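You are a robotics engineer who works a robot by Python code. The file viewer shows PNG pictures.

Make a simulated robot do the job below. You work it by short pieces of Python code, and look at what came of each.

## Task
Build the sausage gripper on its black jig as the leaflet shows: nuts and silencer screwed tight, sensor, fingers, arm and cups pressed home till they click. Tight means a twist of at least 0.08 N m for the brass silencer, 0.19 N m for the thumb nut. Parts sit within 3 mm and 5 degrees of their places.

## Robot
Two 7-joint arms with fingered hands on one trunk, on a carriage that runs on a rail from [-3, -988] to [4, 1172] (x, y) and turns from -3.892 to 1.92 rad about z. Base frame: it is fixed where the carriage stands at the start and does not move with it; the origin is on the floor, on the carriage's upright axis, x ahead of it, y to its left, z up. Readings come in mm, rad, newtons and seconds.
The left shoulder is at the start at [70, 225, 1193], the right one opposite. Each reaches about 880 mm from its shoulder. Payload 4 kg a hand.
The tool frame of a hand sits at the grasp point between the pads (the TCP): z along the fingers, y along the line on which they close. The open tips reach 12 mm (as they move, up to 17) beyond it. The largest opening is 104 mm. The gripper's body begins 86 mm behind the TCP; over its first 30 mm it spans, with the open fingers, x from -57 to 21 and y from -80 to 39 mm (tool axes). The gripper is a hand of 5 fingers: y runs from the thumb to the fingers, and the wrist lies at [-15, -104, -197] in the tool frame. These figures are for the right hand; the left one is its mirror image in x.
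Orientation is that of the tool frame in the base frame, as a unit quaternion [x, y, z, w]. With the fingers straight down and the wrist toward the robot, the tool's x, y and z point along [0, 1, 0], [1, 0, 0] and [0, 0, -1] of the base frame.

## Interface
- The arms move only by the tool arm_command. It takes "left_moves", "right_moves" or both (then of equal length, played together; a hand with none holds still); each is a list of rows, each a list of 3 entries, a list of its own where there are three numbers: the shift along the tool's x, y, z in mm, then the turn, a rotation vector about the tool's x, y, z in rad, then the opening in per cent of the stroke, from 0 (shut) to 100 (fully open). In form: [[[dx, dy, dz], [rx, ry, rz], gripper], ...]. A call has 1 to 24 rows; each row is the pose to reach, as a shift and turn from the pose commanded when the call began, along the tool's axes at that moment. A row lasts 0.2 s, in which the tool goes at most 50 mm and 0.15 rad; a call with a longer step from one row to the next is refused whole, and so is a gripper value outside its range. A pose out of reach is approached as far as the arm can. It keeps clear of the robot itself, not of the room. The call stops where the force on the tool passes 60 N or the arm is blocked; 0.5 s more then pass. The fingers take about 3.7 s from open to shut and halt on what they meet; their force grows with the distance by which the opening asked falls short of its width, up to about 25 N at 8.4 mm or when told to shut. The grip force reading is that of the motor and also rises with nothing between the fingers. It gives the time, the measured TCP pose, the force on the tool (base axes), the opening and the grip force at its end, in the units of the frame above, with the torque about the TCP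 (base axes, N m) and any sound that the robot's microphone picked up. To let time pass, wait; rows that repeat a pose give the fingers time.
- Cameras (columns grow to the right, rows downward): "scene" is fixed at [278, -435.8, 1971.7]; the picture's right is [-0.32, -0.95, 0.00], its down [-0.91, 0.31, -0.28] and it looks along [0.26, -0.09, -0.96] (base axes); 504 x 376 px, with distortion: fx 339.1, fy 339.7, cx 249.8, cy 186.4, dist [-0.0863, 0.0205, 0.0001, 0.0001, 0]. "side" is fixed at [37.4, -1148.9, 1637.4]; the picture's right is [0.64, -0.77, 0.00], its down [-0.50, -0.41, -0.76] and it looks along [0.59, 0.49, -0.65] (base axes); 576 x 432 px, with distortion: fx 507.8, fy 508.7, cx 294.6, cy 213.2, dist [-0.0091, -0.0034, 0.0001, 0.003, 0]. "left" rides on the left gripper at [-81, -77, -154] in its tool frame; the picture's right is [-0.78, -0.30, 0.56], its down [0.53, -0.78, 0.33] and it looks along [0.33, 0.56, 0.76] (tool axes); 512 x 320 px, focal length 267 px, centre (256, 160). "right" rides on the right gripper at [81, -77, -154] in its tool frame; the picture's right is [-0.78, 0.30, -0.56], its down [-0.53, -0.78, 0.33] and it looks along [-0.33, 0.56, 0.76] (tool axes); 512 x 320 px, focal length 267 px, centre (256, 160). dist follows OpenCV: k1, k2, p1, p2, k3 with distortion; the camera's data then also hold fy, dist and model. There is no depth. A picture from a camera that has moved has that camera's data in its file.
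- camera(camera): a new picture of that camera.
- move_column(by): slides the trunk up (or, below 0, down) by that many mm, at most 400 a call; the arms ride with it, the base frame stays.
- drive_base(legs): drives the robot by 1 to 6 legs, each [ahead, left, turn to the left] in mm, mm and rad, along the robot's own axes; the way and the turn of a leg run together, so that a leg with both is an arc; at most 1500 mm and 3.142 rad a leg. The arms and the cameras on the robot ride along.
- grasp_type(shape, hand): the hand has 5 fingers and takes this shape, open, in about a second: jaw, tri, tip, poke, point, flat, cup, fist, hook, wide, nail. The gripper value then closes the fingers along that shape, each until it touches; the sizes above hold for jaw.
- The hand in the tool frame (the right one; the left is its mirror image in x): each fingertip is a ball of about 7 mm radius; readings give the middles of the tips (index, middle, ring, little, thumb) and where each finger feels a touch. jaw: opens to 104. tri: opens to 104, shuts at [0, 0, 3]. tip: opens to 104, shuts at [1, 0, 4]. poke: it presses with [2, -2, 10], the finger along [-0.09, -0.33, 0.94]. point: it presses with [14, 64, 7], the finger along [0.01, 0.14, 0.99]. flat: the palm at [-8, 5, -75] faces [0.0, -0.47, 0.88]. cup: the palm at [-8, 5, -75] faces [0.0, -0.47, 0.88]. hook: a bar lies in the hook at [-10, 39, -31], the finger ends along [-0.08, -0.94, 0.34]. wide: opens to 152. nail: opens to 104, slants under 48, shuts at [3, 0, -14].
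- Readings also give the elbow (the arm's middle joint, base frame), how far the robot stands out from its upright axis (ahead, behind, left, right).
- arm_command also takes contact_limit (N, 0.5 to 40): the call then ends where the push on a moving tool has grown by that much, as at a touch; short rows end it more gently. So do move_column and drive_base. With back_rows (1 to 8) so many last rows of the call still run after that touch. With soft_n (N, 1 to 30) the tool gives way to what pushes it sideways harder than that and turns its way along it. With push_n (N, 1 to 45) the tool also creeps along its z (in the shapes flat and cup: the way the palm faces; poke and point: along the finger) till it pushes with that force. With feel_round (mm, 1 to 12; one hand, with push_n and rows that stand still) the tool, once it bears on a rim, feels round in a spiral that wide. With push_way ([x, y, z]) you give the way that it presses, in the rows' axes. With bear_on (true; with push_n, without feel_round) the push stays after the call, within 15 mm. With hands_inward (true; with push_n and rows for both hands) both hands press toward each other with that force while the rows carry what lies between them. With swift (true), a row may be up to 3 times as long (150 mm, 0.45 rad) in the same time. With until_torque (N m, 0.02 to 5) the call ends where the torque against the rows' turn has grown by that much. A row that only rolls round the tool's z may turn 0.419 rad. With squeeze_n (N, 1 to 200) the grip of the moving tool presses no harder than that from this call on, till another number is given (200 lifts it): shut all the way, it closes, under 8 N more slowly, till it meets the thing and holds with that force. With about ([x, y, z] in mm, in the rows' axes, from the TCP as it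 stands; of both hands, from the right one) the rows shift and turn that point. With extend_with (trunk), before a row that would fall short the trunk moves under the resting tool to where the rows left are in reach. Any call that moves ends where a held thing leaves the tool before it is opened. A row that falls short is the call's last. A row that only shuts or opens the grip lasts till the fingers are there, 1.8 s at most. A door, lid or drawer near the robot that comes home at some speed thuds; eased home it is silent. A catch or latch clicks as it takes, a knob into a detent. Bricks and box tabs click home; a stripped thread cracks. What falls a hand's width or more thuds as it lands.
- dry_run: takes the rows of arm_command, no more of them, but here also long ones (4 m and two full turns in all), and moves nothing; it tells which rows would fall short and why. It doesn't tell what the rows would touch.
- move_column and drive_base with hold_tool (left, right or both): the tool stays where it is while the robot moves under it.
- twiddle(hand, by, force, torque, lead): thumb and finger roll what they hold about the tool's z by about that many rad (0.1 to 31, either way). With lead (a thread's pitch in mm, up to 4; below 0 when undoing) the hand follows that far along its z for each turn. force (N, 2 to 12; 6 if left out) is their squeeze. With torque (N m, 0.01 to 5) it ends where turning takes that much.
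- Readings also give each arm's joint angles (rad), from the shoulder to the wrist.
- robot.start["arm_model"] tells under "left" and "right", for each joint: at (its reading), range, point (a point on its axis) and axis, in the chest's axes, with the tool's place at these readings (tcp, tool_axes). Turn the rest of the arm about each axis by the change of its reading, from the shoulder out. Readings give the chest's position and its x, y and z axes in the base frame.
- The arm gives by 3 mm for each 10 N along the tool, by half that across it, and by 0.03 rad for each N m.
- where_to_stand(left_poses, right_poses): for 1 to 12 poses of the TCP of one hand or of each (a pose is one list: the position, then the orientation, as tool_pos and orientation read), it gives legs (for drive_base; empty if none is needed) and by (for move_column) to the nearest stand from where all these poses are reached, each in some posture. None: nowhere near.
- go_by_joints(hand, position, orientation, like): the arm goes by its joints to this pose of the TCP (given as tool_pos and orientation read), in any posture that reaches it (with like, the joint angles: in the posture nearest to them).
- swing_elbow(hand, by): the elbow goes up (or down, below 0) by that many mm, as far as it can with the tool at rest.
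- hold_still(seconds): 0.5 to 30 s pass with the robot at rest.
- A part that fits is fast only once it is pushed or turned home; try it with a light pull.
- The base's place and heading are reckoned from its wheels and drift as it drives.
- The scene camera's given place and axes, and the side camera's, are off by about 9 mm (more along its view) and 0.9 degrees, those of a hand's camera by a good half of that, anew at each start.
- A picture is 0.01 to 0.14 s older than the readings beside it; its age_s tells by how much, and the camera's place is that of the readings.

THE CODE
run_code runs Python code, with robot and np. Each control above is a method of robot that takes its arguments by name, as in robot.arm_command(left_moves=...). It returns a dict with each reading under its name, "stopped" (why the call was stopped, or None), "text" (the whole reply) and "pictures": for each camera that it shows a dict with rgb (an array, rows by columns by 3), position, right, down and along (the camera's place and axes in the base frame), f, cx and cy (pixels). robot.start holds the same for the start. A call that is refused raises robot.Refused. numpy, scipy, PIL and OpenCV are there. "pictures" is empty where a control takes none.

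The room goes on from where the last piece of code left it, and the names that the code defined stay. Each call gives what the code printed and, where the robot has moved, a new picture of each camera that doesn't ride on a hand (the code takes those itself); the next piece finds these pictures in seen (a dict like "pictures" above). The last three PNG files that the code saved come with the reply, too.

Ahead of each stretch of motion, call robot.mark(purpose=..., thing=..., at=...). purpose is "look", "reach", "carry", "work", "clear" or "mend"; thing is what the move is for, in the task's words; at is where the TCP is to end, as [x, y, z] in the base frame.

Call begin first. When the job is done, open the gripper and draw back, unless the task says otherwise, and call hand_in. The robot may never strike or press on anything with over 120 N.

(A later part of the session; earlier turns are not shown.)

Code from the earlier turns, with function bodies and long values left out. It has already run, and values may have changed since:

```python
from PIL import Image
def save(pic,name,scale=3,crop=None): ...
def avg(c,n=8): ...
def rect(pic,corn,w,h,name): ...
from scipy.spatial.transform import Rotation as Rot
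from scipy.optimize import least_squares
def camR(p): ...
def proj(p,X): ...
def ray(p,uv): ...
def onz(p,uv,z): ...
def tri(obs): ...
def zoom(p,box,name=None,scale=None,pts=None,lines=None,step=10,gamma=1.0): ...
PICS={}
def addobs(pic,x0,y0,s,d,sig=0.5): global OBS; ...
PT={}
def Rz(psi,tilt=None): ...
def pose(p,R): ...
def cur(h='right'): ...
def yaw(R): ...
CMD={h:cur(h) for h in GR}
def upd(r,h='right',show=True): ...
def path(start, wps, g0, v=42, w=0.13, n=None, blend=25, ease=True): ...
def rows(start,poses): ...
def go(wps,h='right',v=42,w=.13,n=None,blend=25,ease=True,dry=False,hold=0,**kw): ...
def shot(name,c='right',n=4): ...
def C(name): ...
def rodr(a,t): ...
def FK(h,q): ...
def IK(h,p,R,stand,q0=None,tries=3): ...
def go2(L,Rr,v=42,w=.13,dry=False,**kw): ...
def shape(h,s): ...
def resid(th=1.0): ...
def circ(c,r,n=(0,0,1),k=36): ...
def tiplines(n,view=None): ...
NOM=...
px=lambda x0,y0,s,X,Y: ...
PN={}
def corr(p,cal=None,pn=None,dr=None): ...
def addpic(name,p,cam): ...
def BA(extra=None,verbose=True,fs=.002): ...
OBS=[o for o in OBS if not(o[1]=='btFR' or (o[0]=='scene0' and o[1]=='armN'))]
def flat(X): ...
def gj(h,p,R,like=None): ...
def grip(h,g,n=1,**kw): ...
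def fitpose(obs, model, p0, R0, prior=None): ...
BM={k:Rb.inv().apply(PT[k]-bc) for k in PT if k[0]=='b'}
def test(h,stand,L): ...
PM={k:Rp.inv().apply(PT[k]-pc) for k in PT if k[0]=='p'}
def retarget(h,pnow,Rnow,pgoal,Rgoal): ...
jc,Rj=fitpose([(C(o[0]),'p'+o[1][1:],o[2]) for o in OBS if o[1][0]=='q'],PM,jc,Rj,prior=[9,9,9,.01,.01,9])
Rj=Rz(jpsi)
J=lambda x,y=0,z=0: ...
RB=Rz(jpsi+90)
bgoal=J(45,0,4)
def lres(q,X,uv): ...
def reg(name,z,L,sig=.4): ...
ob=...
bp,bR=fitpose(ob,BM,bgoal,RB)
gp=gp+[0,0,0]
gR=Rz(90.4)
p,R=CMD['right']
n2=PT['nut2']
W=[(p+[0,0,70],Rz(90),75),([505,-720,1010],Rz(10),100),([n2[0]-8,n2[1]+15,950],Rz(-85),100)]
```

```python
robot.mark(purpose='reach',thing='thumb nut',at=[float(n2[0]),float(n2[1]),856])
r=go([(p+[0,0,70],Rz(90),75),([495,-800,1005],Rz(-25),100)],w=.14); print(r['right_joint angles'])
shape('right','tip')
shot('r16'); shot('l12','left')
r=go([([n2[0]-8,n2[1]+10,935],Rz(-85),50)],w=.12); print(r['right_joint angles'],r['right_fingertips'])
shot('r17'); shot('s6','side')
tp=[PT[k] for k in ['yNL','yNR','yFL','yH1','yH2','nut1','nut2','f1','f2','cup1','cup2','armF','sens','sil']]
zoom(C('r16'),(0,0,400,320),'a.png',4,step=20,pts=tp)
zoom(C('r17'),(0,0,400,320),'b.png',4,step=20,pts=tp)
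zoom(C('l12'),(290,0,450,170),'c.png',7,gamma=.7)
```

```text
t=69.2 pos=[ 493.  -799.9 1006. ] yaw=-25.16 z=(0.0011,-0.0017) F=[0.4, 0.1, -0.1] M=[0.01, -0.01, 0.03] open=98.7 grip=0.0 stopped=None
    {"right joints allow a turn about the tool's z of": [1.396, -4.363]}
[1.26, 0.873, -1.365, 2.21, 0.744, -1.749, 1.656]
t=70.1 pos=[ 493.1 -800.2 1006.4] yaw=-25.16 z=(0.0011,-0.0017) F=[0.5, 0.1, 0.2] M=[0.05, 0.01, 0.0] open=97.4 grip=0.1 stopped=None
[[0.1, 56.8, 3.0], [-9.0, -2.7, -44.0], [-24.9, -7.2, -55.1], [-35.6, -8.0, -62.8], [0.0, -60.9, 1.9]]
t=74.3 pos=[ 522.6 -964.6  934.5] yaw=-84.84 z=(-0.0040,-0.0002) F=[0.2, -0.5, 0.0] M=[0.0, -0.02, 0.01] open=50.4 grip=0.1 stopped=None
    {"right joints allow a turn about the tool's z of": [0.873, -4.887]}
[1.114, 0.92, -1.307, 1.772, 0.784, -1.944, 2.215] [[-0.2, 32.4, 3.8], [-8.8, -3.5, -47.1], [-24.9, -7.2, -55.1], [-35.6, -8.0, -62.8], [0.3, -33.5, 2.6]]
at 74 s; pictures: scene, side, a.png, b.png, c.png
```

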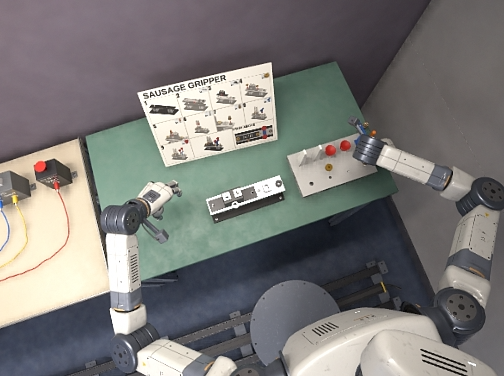

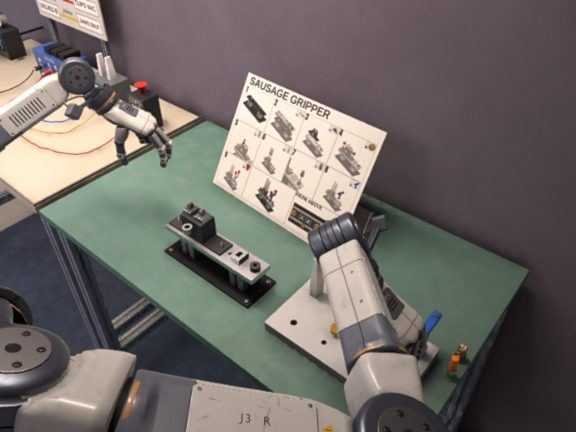

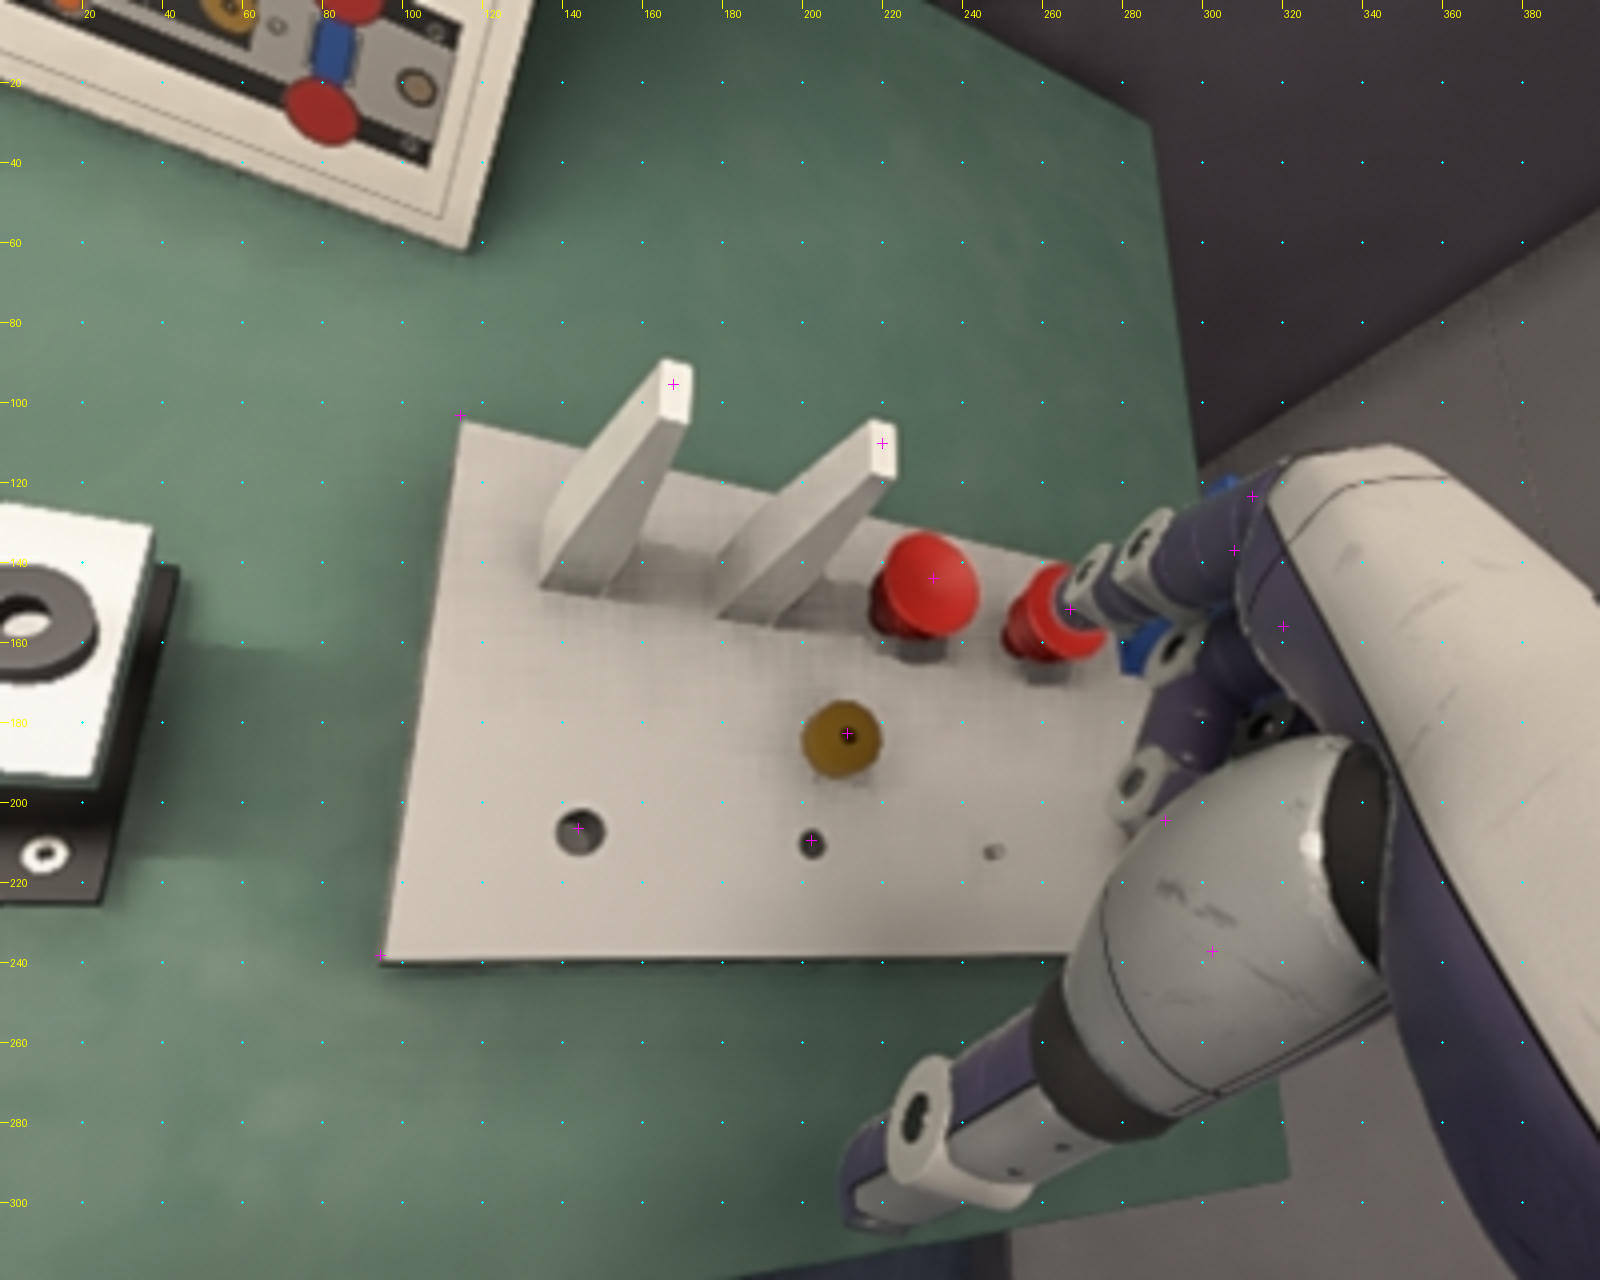

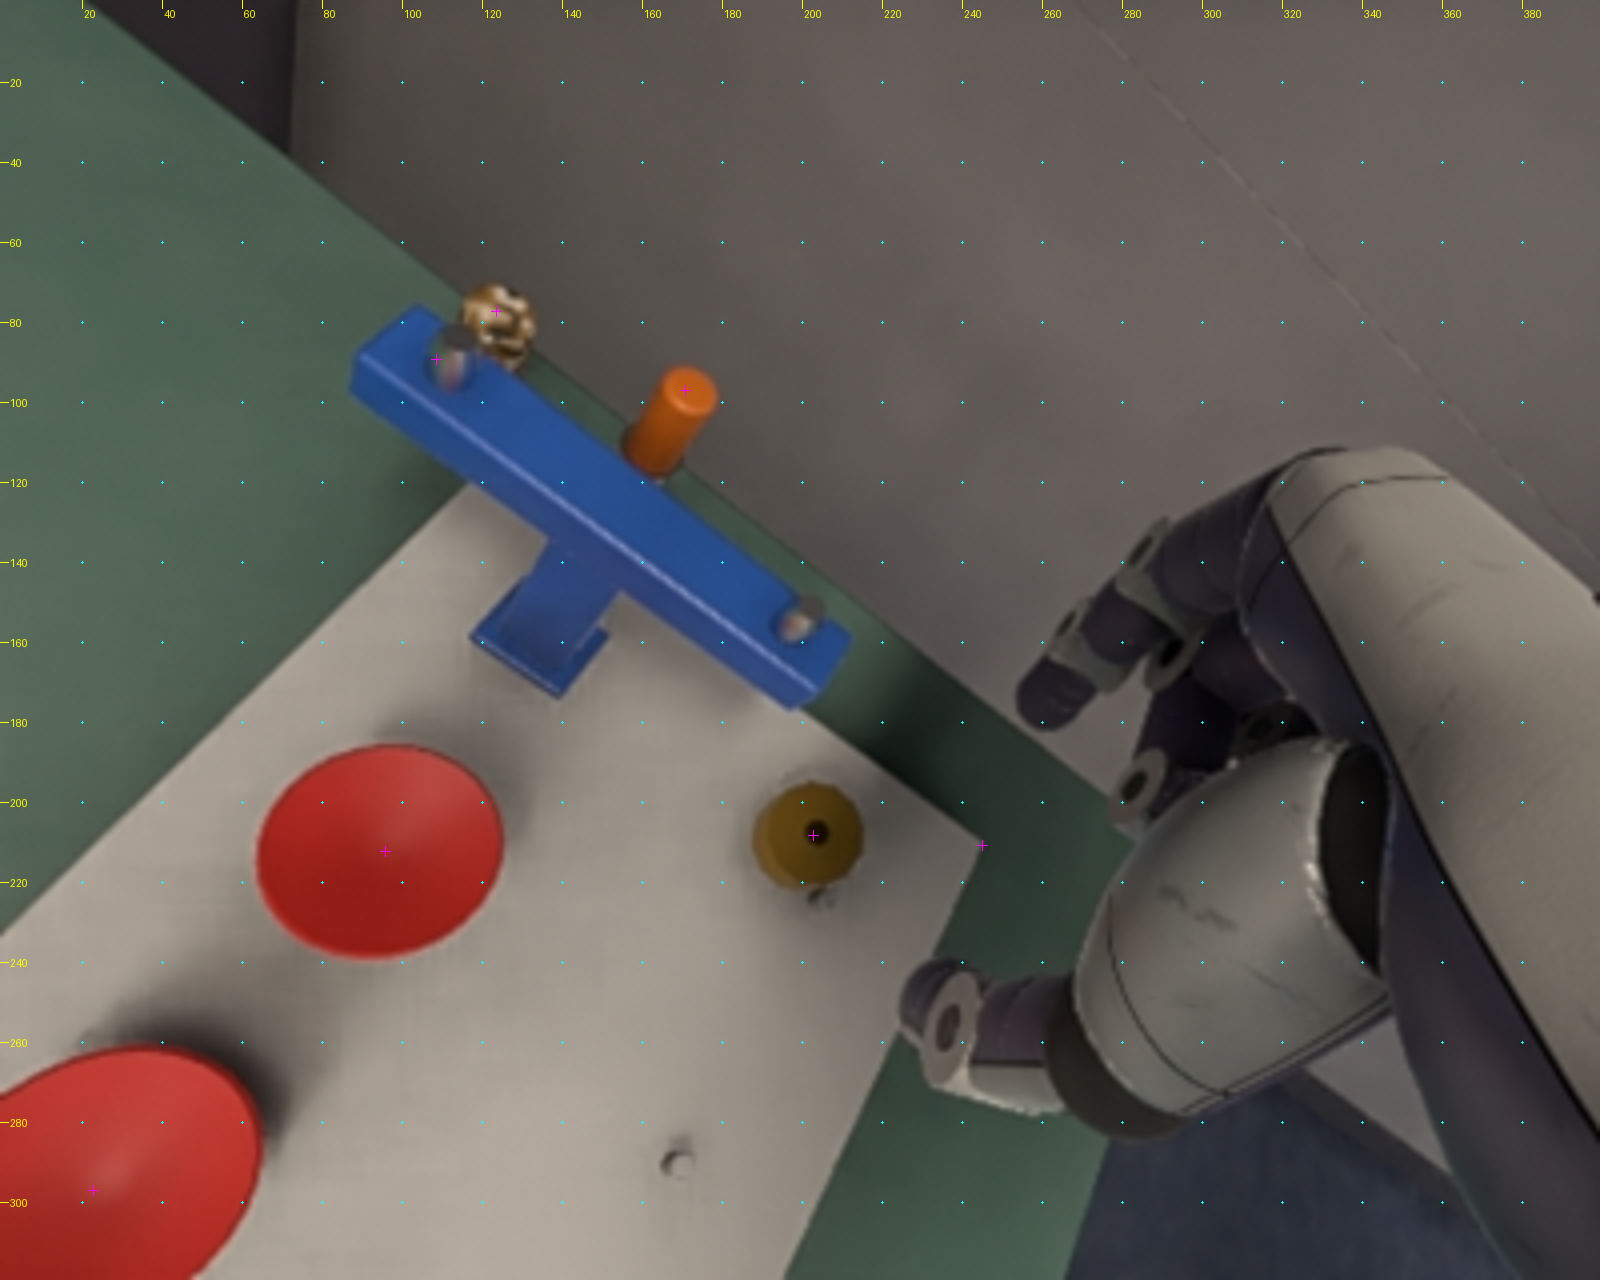

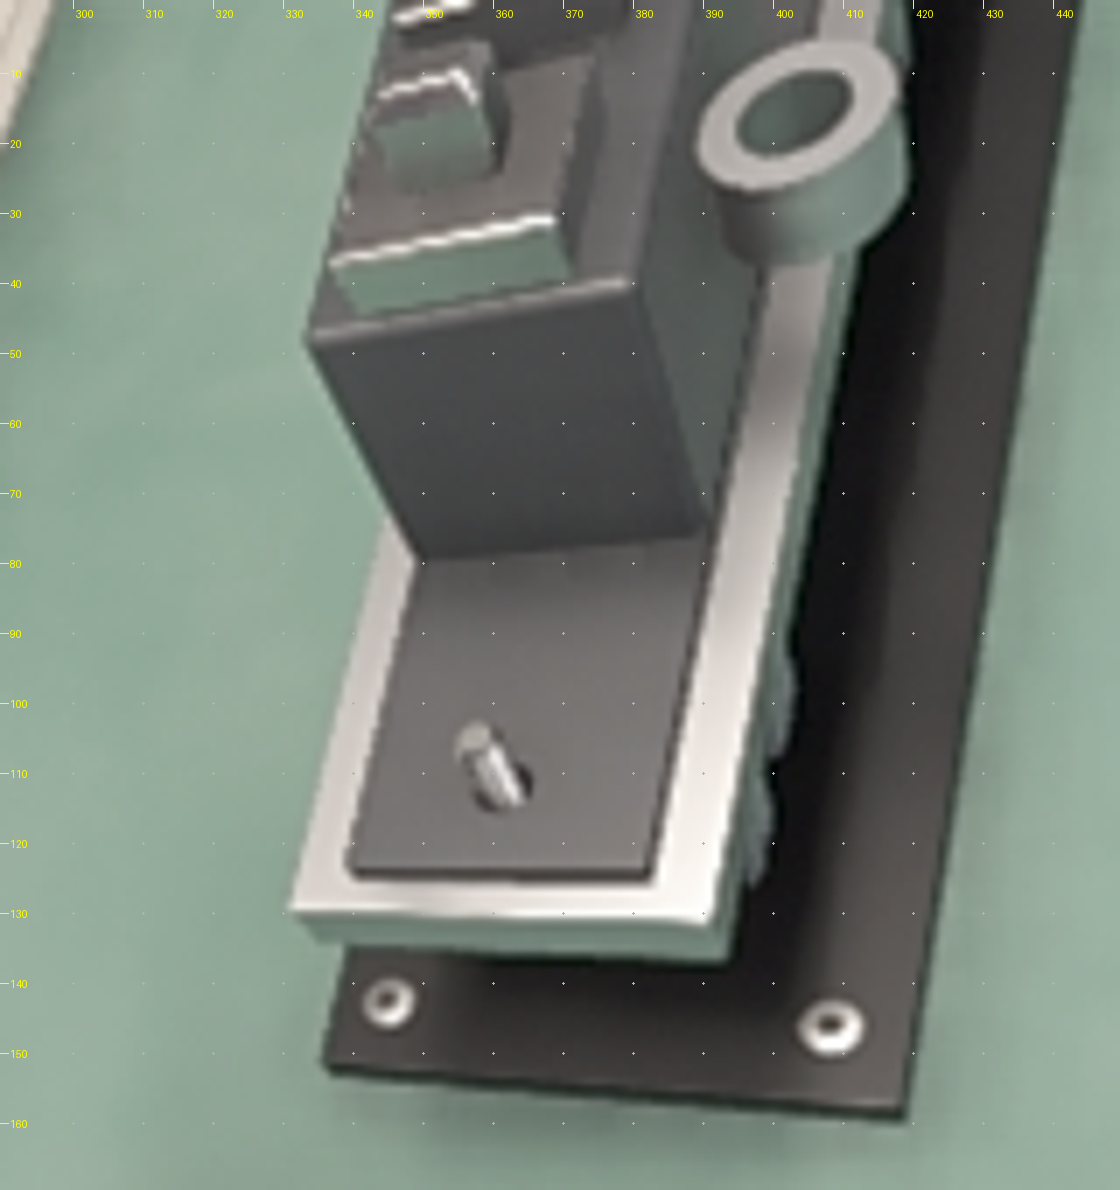

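```python
OBS=[(a,k,uv,s*3 if k in('jsLF','jsRF') else s) for a,k,uv,s in OBS if not k.startswith('arm')]
for k in ['armF','armN']: PT.pop(k,None)
addobs('r16',0,0,4,dict(yFL=(462,420),yNL=(383,960),yH1=(580,832),yH2=(812,844),nut1=(849,736),f1=(676,391),f2=(882,449),cup1=(932,583),lBR=(468,250),qNR=(154,527),qNL=(92,776),jbRF=(101,901),yP1=(997,851)),.5)
addobs('r17',0,0,4,dict(yNR=(984,842),nut2=(817,832),cup2=(381,850),sens=(690,390),sil=(497,310),armF=(458,338),armN=(811,609),yP1=(682,1165)),.5)
addobs('side0',255,240,6,dict(armF=(1090,431),armN=(966,588),yP1=(599,723)),.7)
addobs('l12',290,0,7,dict(qFR=(288,907),qFL=(711,922),qSf=(473,741),aRing=(795,113),aT2=(434,66),atFL=(631,281),atFR=(304,338)),.4)
addobs('r15',90,90,5,dict(qFL=(740,187),jbLF=(539,264),aRing=(674,481),aT2=(1033,416),qSn=(578,1088)),.45)
addobs('s5',150,160,7,dict(aRing=(261,467)),.4)
BA(flat,('y','n','f','c','a','s','q')); resid(1.3)
n2=PT['nut2']
L=[circ(n2,12),circ(n2-[0,0,9],12),circ(n2-[0,0,15],6)]
a=zoom(C('r17'),(180,185,230,235),None,12,lines=L,gamma=.7); b=zoom(C('side0'),(378,362,408,392),None,20,lines=L,gamma=.7)
def cat(ims,name):
    o=Image.new('RGB',(sum(i.width for i in ims),max(i.height for i in ims))); x=0
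    for i in ims: o.paste(i,(x,0)); x+=i.width
    o.save(name)
cat([a,b],'a.png')
N=corr(NOM['right']); o,d=ray(N,[283,195.5]); print([o+d*(x-o[0])/d[0] for x in (0,-3)]); o,d=ray(N,[291.5,164]); print([o+d*(x-o[0])/d[0] for x in (0,-3)])
```

```text
scene [ -2.13   0.49  -5.6    3.2  -12.8   -6.2   -0.19]
side [ -0.52  -3.76   7.51  -2.29 -12.12  -6.89   0.05]
left [  1.59   0.51  16.06 -13.13  -4.07   7.14   1.04]
right [ 2.38 -1.93 -9.59 11.88 -3.67 -1.53 -0.25]
rms 0.46636617662782254 cost 90.54666916051067 {0: array([ 1.08, -0.36, -0.1 ])}
yNL [ 486.  -713.8  843.5]; yNR [  484.3 -1004.4   843.4]; yH1 [ 521.  -758.9  843.5]; yH2 [ 520.6 -831.1  843.5]; nut1 [ 553.5 -837.   858.8]; nut2 [ 532.4 -972.9  858.8]; f1 [ 605.9 -749.7  948.8]; f2 [ 605.6 -804.5  948.7]; cup1 [ 605.6 -859.5  878.3]; cup2 [ 605.6 -917.1  878.2]; sens [  619.2 -1040.6   875.2]; sil [  665.5 -1038.1   854.9]; yFL [ 646.4 -714.7  843.5]; qFR [ 576.3 -395.4  891.9]; qFL [ 519.7 -394.6  891.9]; qHb [ 547.4 -445.   892. ]; qSf [ 548.5 -412.4  908.4]; qHs [ 546.9 -569.5  891.9]; qSn [ 547.3 -547.3  908.5]; qSock [ 546.3 -597.   907.6]; qPort [ 546.2 -639.9  904.1]; qNL [ 518.1 -654.5  891.8]; qNR [ 574.2 -654.8  891.9]; yP1 [ 519.9 -899.   849.9]; armF [ 646.  -980.3  928.4]; armN [ 573.5 -979.6  928.4]; aRing [ 516.5 -479.   936.1]; aT2 [ 545.9 -461.8  971. ]
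[array([  0.  ,   0.5 , -35.36]), array([ -3.  ,   3.39, -30.79])]
[array([  0.  ,  26.03, -35.08]), array([ -3.  ,  29.83, -30.49])]
at 74 s; pictures: a.png
```

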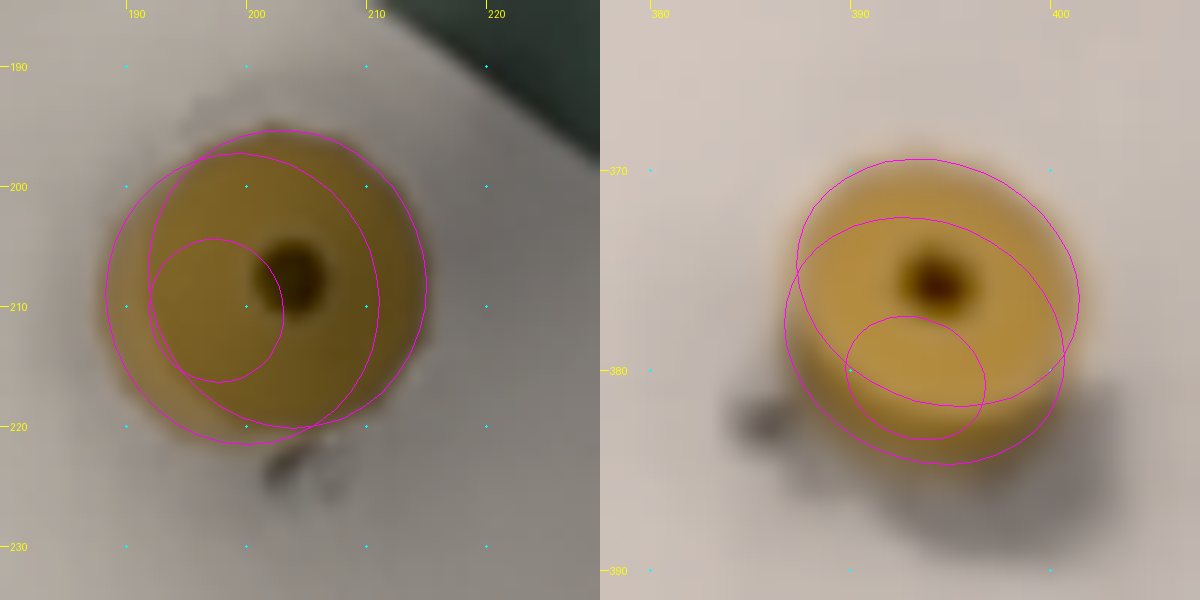

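```python
Rn=Rz(-85)
g=np.r_[n2[:2],857.]+Rn.apply([0,.4,0])
W=[(g+[-3,0,35],Rn,40),(g,Rn,37)]
go(W,v=14,dry=True)
r=go(W,v=14,blend=10,contact_limit=4); print(r['right_fingertips'])
shot('r18')
zoom(C('r18'),(170,130,330,280),'a.png',7,lines=L+tiplines('r18'),gamma=.7)
N=corr(NOM['right'])
```

```text
8 rows: every row is in reach
right fingertips at the last pose, as now bent (base frame): [[533.0, -1006.0, 855.0], [521.0, -971.0, 906.0], [505.0, -969.0, 914.0], [494.0, -969.0, 921.0], [528.0, -941.0, 856.0]]
t=78.0 pos=[ 530.5 -974.5  858.3] yaw=-84.84 z=(-0.0040,-0.0002) F=[-0.2, 0.2, 0.8] M=[0.03, 0.02, 0.01] open=37.9 grip=0.0 stopped=None
    {"right joints allow a turn about the tool's z of": [1.047, -1.745]}
[[1.1, 27.3, 3.5], [-8.8, -3.5, -47.1], [-24.9, -7.2, -55.1], [-37.0, -9.0, -62.8], [1.0, -27.8, 3.9]]
at 78 s; pictures: scene, side, a.png
```

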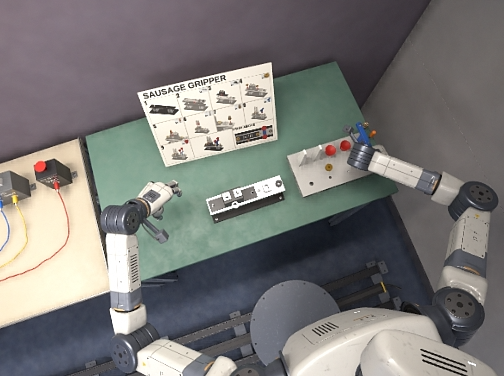

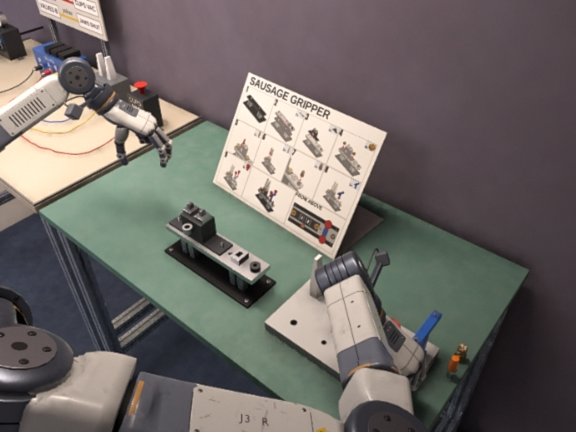

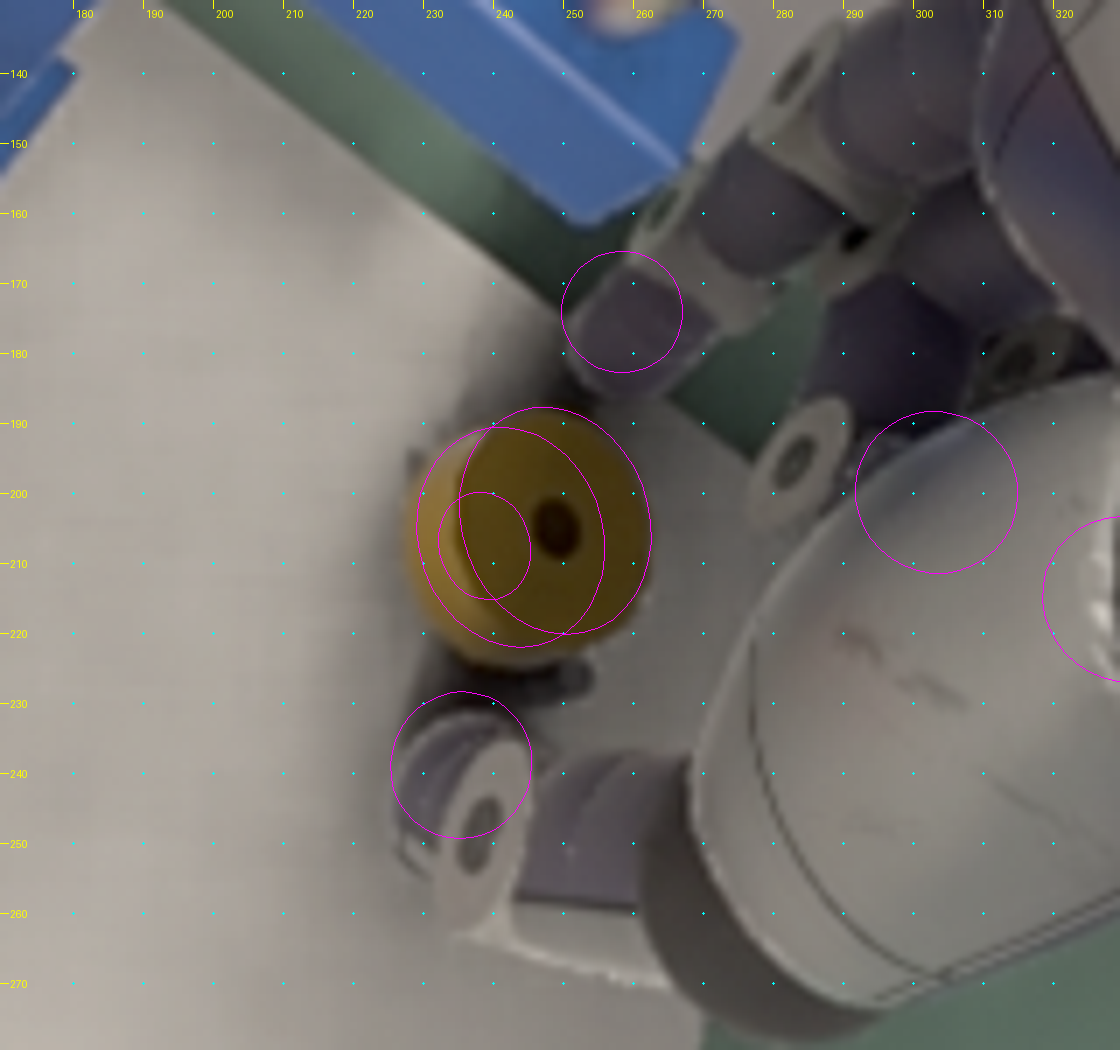

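```python
addobs('r18',170,130,7,dict(nut2=(557,529)),.4)
t=onz(N,px(170,130,7,557,529),cur()[0][2]-n2[2]); print(t, cur()[1].inv().apply(PICS['r18']['position']-cur()[0]))
if abs(t[0]-.3)>1.0: go([(CMD['right'][0]+Rn.apply([t[0]-.3,t[1]*.7,1]),Rn)],n=1)
grip('right',0,2,squeeze_n=8)
shot('r19')
robot.mark(purpose='carry',thing='thumb nut',at=[float(v) for v in J(-23,0,30)])
p,R=CMD['right']
r=go([(p+[0,0,12],R),(p+[-8,2,45],R)],v=10,blend=6)
shot('r20')
cat([zoom(C(n),(210,150,300,270),None,8,gamma=.7) for n in ['r19','r20']],'a.png')
```

```text
[ 3.29 -0.48 -0.47] [  80.22  -79.08 -154.21]
t=78.5 pos=[ 532.  -972.7  855.7] yaw=-84.84 z=(-0.0040,-0.0002) F=[-0.3, -0.2, 1.0] M=[0.02, 0.01, 0.03] open=37.9 grip=0.1 stopped=None
    {"right joints allow a turn about the tool's z of": [1.047, -1.745]}
t=80.2 pos=[ 531.9 -973.1  855.7] yaw=-84.84 z=(-0.0040,-0.0002) F=[0.6, 0.4, -0.1] M=[-0.02, 0.01, -0.03] open=21.6 grip=4.1 stopped=None
    {'left_mean force': [-0.04, -0.09, 0.03], 'right_mean force': [0.16, -0.17, 0.12], 'right_touch': [[2.0, 12.6, 4.4], None, None, None, [1.6, -13.4, 2.2]], "right joints allow a turn about the tool's z of": [1.047, -1.745]}
[[0.1, 17.3, 3.9], [-8.8, -3.5, -55.8], [-23.8, -6.7, -63.1], [-36.2, -8.2, -67.4], [-1.3, -18.1, 2.9]]
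t=82.0 pos=[ 525.9 -972.1  903.3] yaw=-84.84 z=(-0.0040,-0.0002) F=[0.3, -0.7, -0.5] M=[-0.01, -0.01, 0.03] open=20.9 grip=4.2 stopped=None
    {'right_touch': [[3.0, 11.6, 4.2], None, None, None, [1.6, -12.8, 3.3]], "right joints allow a turn about the tool's z of": [0.873, -4.887]}
at 82 s; pictures: scene, side, a.png
```

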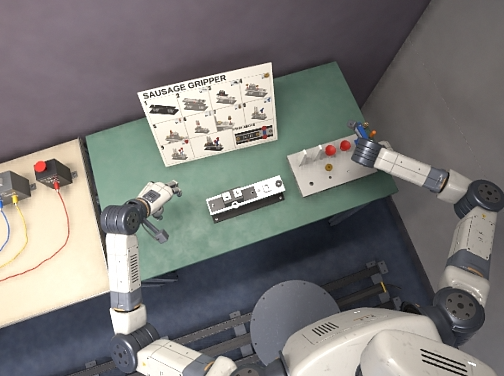

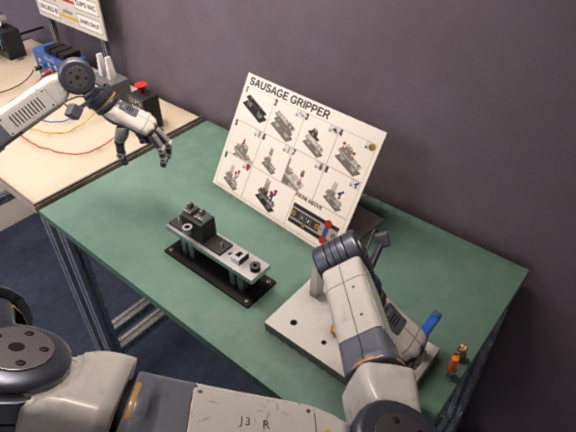

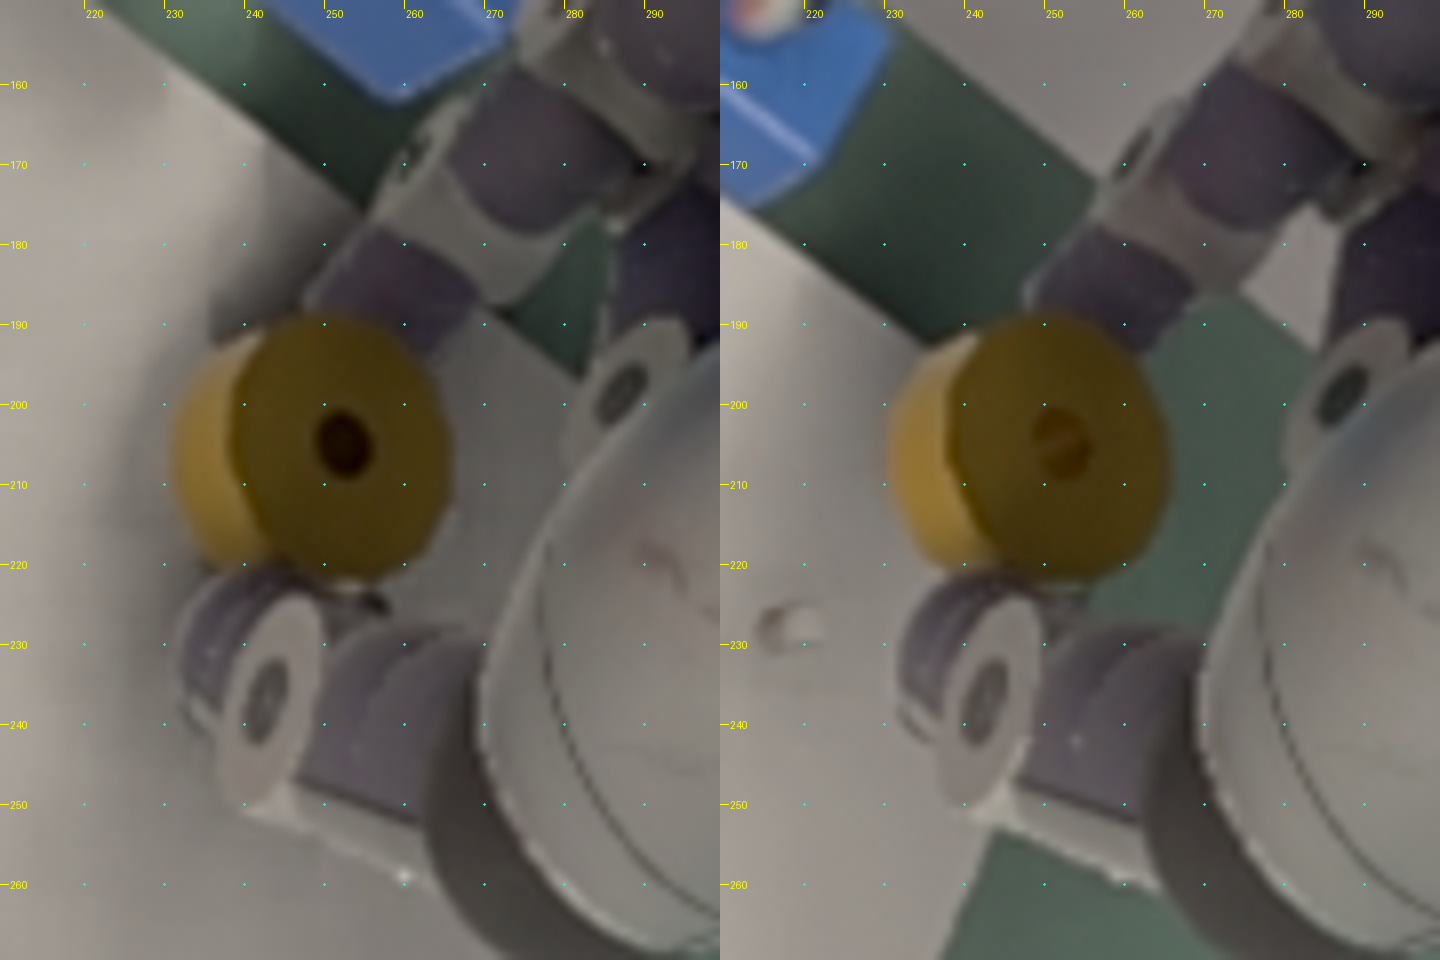

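```python
jc,Rj=fitpose([(C(o[0]),'p'+o[1][1:],o[2]) for o in OBS if o[1][0]=='q'],PM,jc,Rj,prior=[9,9,9,.01,.01,9]); jpsi=yaw(Rj); Rj=Rz(jpsi)
nh=onz(N,[252.3,205],-3); print(nh,J(-23),J(113))
R0=Rz(0); sR=J(-23,0,17.5)
g=sR+[0,0,15+9]-R0.apply(nh)
W=[([512,-955,955],Rz(-80)),([505,-720,985],Rz(-35)),(g+[0,-8,35],R0),(g,R0)]
go(W,dry=True,v=34); r=go(W,v=34,blend=18); print(r['right_joint angles'],g)
shot('r21'); shot('s7','side'); shot('l13','left')
def plateL():
    sq=lambda x,a,z:np.array([J(x-a,-a,z),J(x+a,-a,z),J(x+a,a,z),J(x-a,a,z),J(x-a,-a,z)])
    return [np.array([J(130,28),J(130,-28),J(-130,-28),J(-130,28),J(130,28)]),circ(J(-45),4.2),circ(J(-23,0,17.5),2.5),circ(J(113,0,17.5),2.5),circ(J(-23,0,4),2.5),circ(J(113,0,4),2.5),circ(J(-115,0,12),12),circ(J(-115,0,12),4.6),sq(-72,7,15.6)]
zoom(C('r21'),(130,90,400,320),'a.png',5,lines=plateL(),gamma=.7)
zoom(C('s7'),(170,190,280,290),'b.png',9,lines=plateL(),gamma=.7)
```

```text
fit shift [-0.64 -0.09  0.57] rot deg [ 0.    0.   -0.07] rms 0.28
[ 2.09 -0.33 -3.  ] [ 546.99 -547.75  891.91] [ 547.92 -411.76  891.91]
17 rows: every row is in reach
right fingertips at the last pose, as now bent (base frame): [[563.0, -551.0, 926.0], [542.0, -559.0, 985.0], [540.0, -575.0, 993.0], [539.0, -587.0, 998.0], [527.0, -551.0, 927.0]]
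t=86.0 pos=[ 545.5 -551.1  928.5] yaw=0.00 z=(0.0014,-0.0014) F=[0.6, -0.9, -0.9] M=[-0.01, -0.04, 0.0] open=20.9 grip=3.9 stopped=None
    {'right_touch': [[1.9, 12.2, 3.6], None, None, None, [1.3, -13.3, 3.1]], "right joints allow a turn about the tool's z of": [2.094, -2.967]}
[1.372, 0.222, -1.696, 1.686, 0.702, -1.41, 1.592] [ 547.33 -549.85  930.41]
at 86 s; pictures: scene, side, a.png, b.png
```

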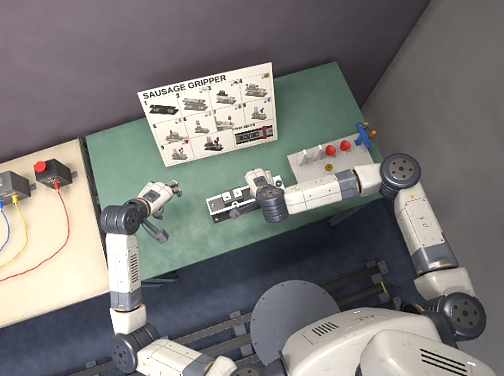

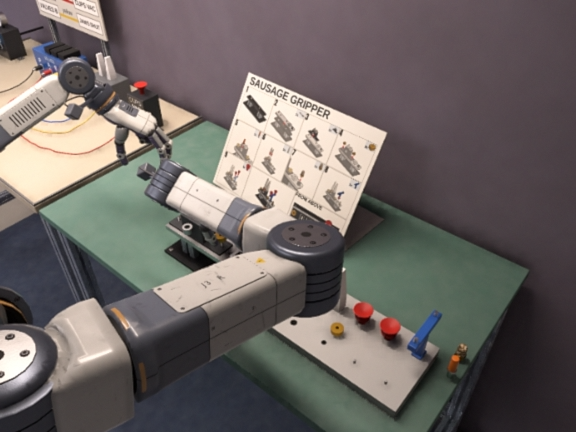

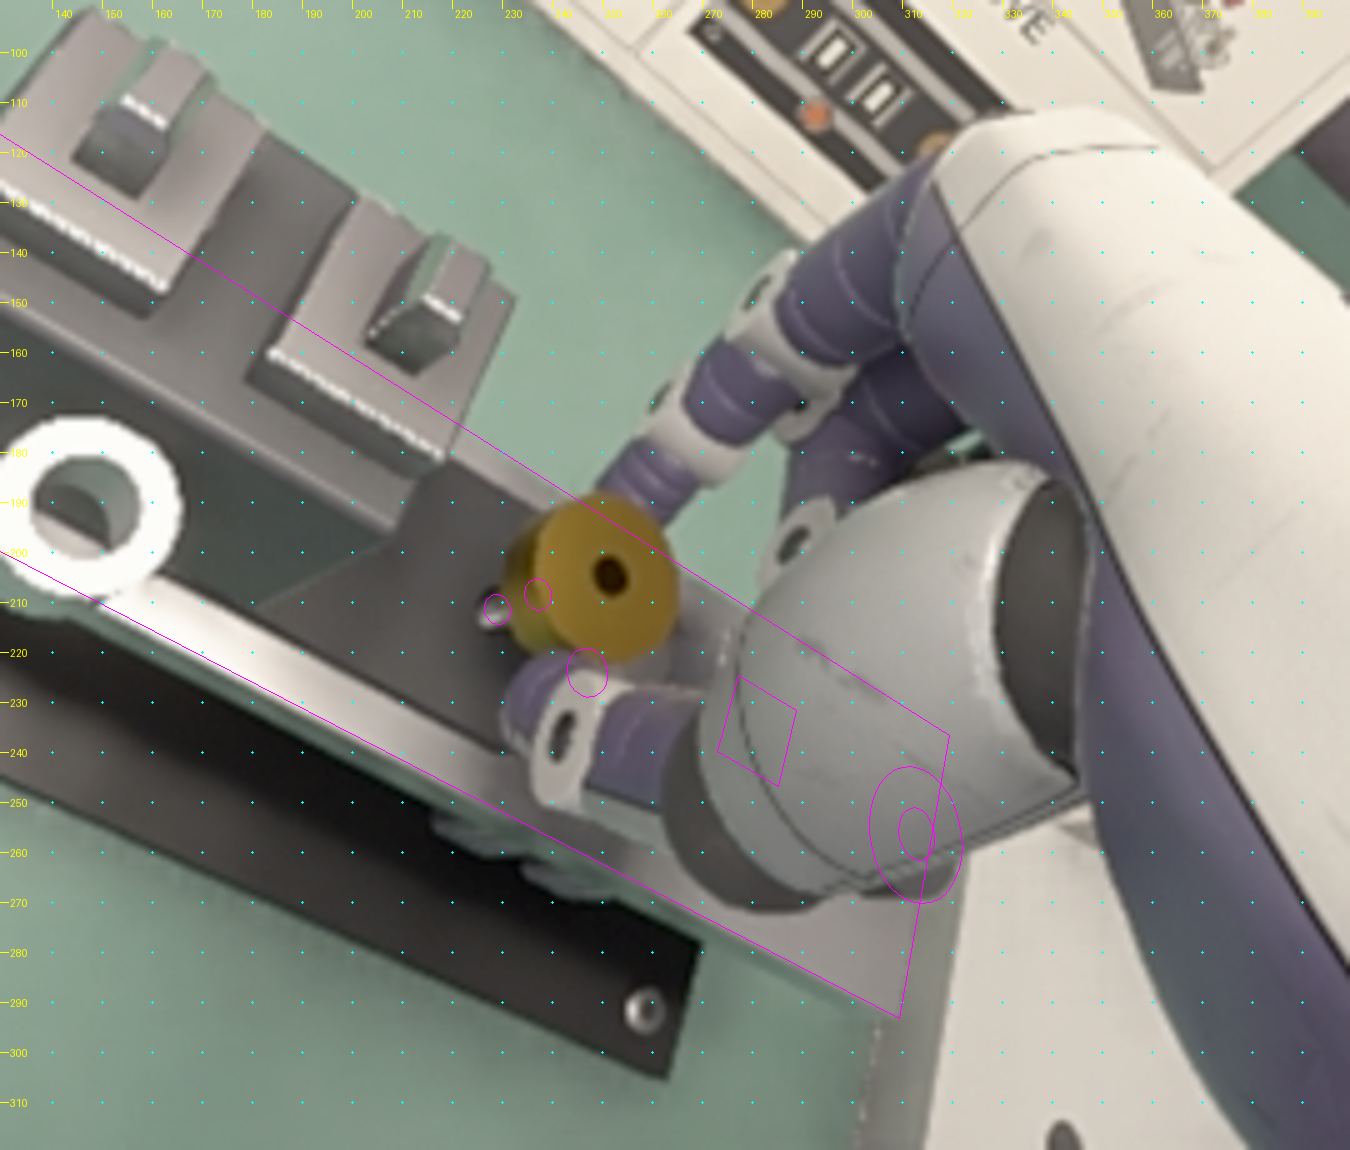

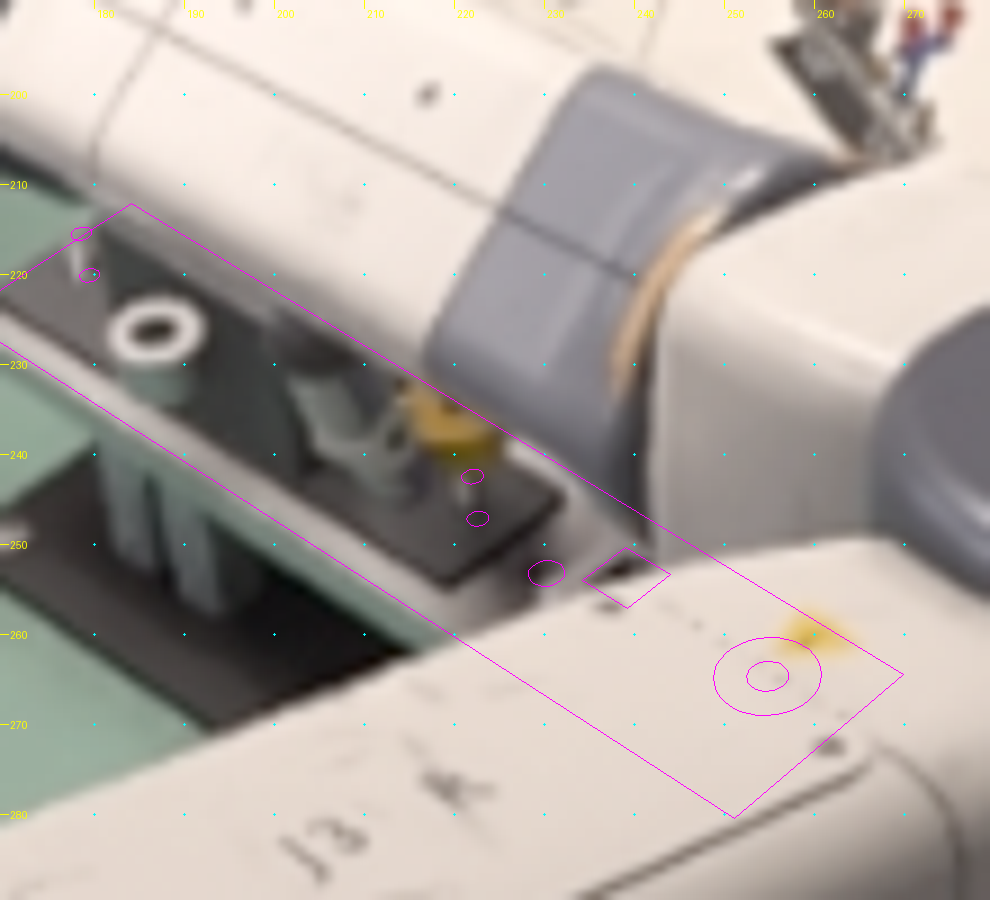

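```python
addobs('r21',130,90,5,dict(aT2=(170,82),aT1=(458,277),aRing=(86,507),qNL=(896,1018),jbRF=(668,1077)),.45)
reg('r21',(130,90,5),[(J(-130,-28),(896,1018)),(J(-23,0,4),(493,613)),([J(100,-28),J(-30,-28)],(300,709)),(PT['aRing'],(86,507))])
def tool_from_cam(name):
    q=C(name); n=corr(NOM[q['cam']]); R=camR(q).T@camR(n); return q['position']-R@n['position'],Rot.from_matrix(R)
tp_,tR=tool_from_cam('r21'); nh=onz(N,px(130,90,5,610,575),-3); nw=tp_+tR.apply(nh); print(tp_,cur()[0],CMD['right'][0],nh,nw-sR)
print(proj(C('s7'),nw),px(170,190,9,452,405))
d=sR-nw; p,R=CMD['right']; q=p+[d[0],d[1],0]
r=go([(q+[0,0,-3],R),(q+[0,0,-15],R)],v=1.5,blend=1,contact_limit=2.5)
shot('r22'); shot('s8','side')
cat([zoom(C('r22'),(190,160,290,270),None,7,lines=plateL(),gamma=.7),zoom(C('s8'),(195,220,245,265),None,14,lines=plateL(),gamma=.7)],'a.png')
```

```text
reg r21 [ 0.35 -0.34 -0.58 -0.14 -0.73 -0.07] res [-0.03  0.16  0.34 -0.4  -0.18 -0.11  0.01]
[ 545.3  -549.77  930.39] [ 545.5 -551.1  928.5] [ 547.33 -549.85  930.41] [ 2.84 -0.32 -3.  ] [-2.02  0.83 23.97]
[219.96 234.26] [219.72 234.5 ]
t=88.9 pos=[ 548.2 -550.3  915.6] yaw=-0.08 z=(0.0014,-0.0014) F=[0.1, 0.0, -1.3] M=[-0.02, 0.01, -0.01] open=20.8 grip=3.6 stopped=None
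    {'right_touch': [[3.1, 11.7, 4.4], None, None, None, [1.1, -13.4, 3.4]], "right joints allow a turn about the tool's z of": [1.92, -2.967]}
at 89 s; pictures: scene, side, a.png
```

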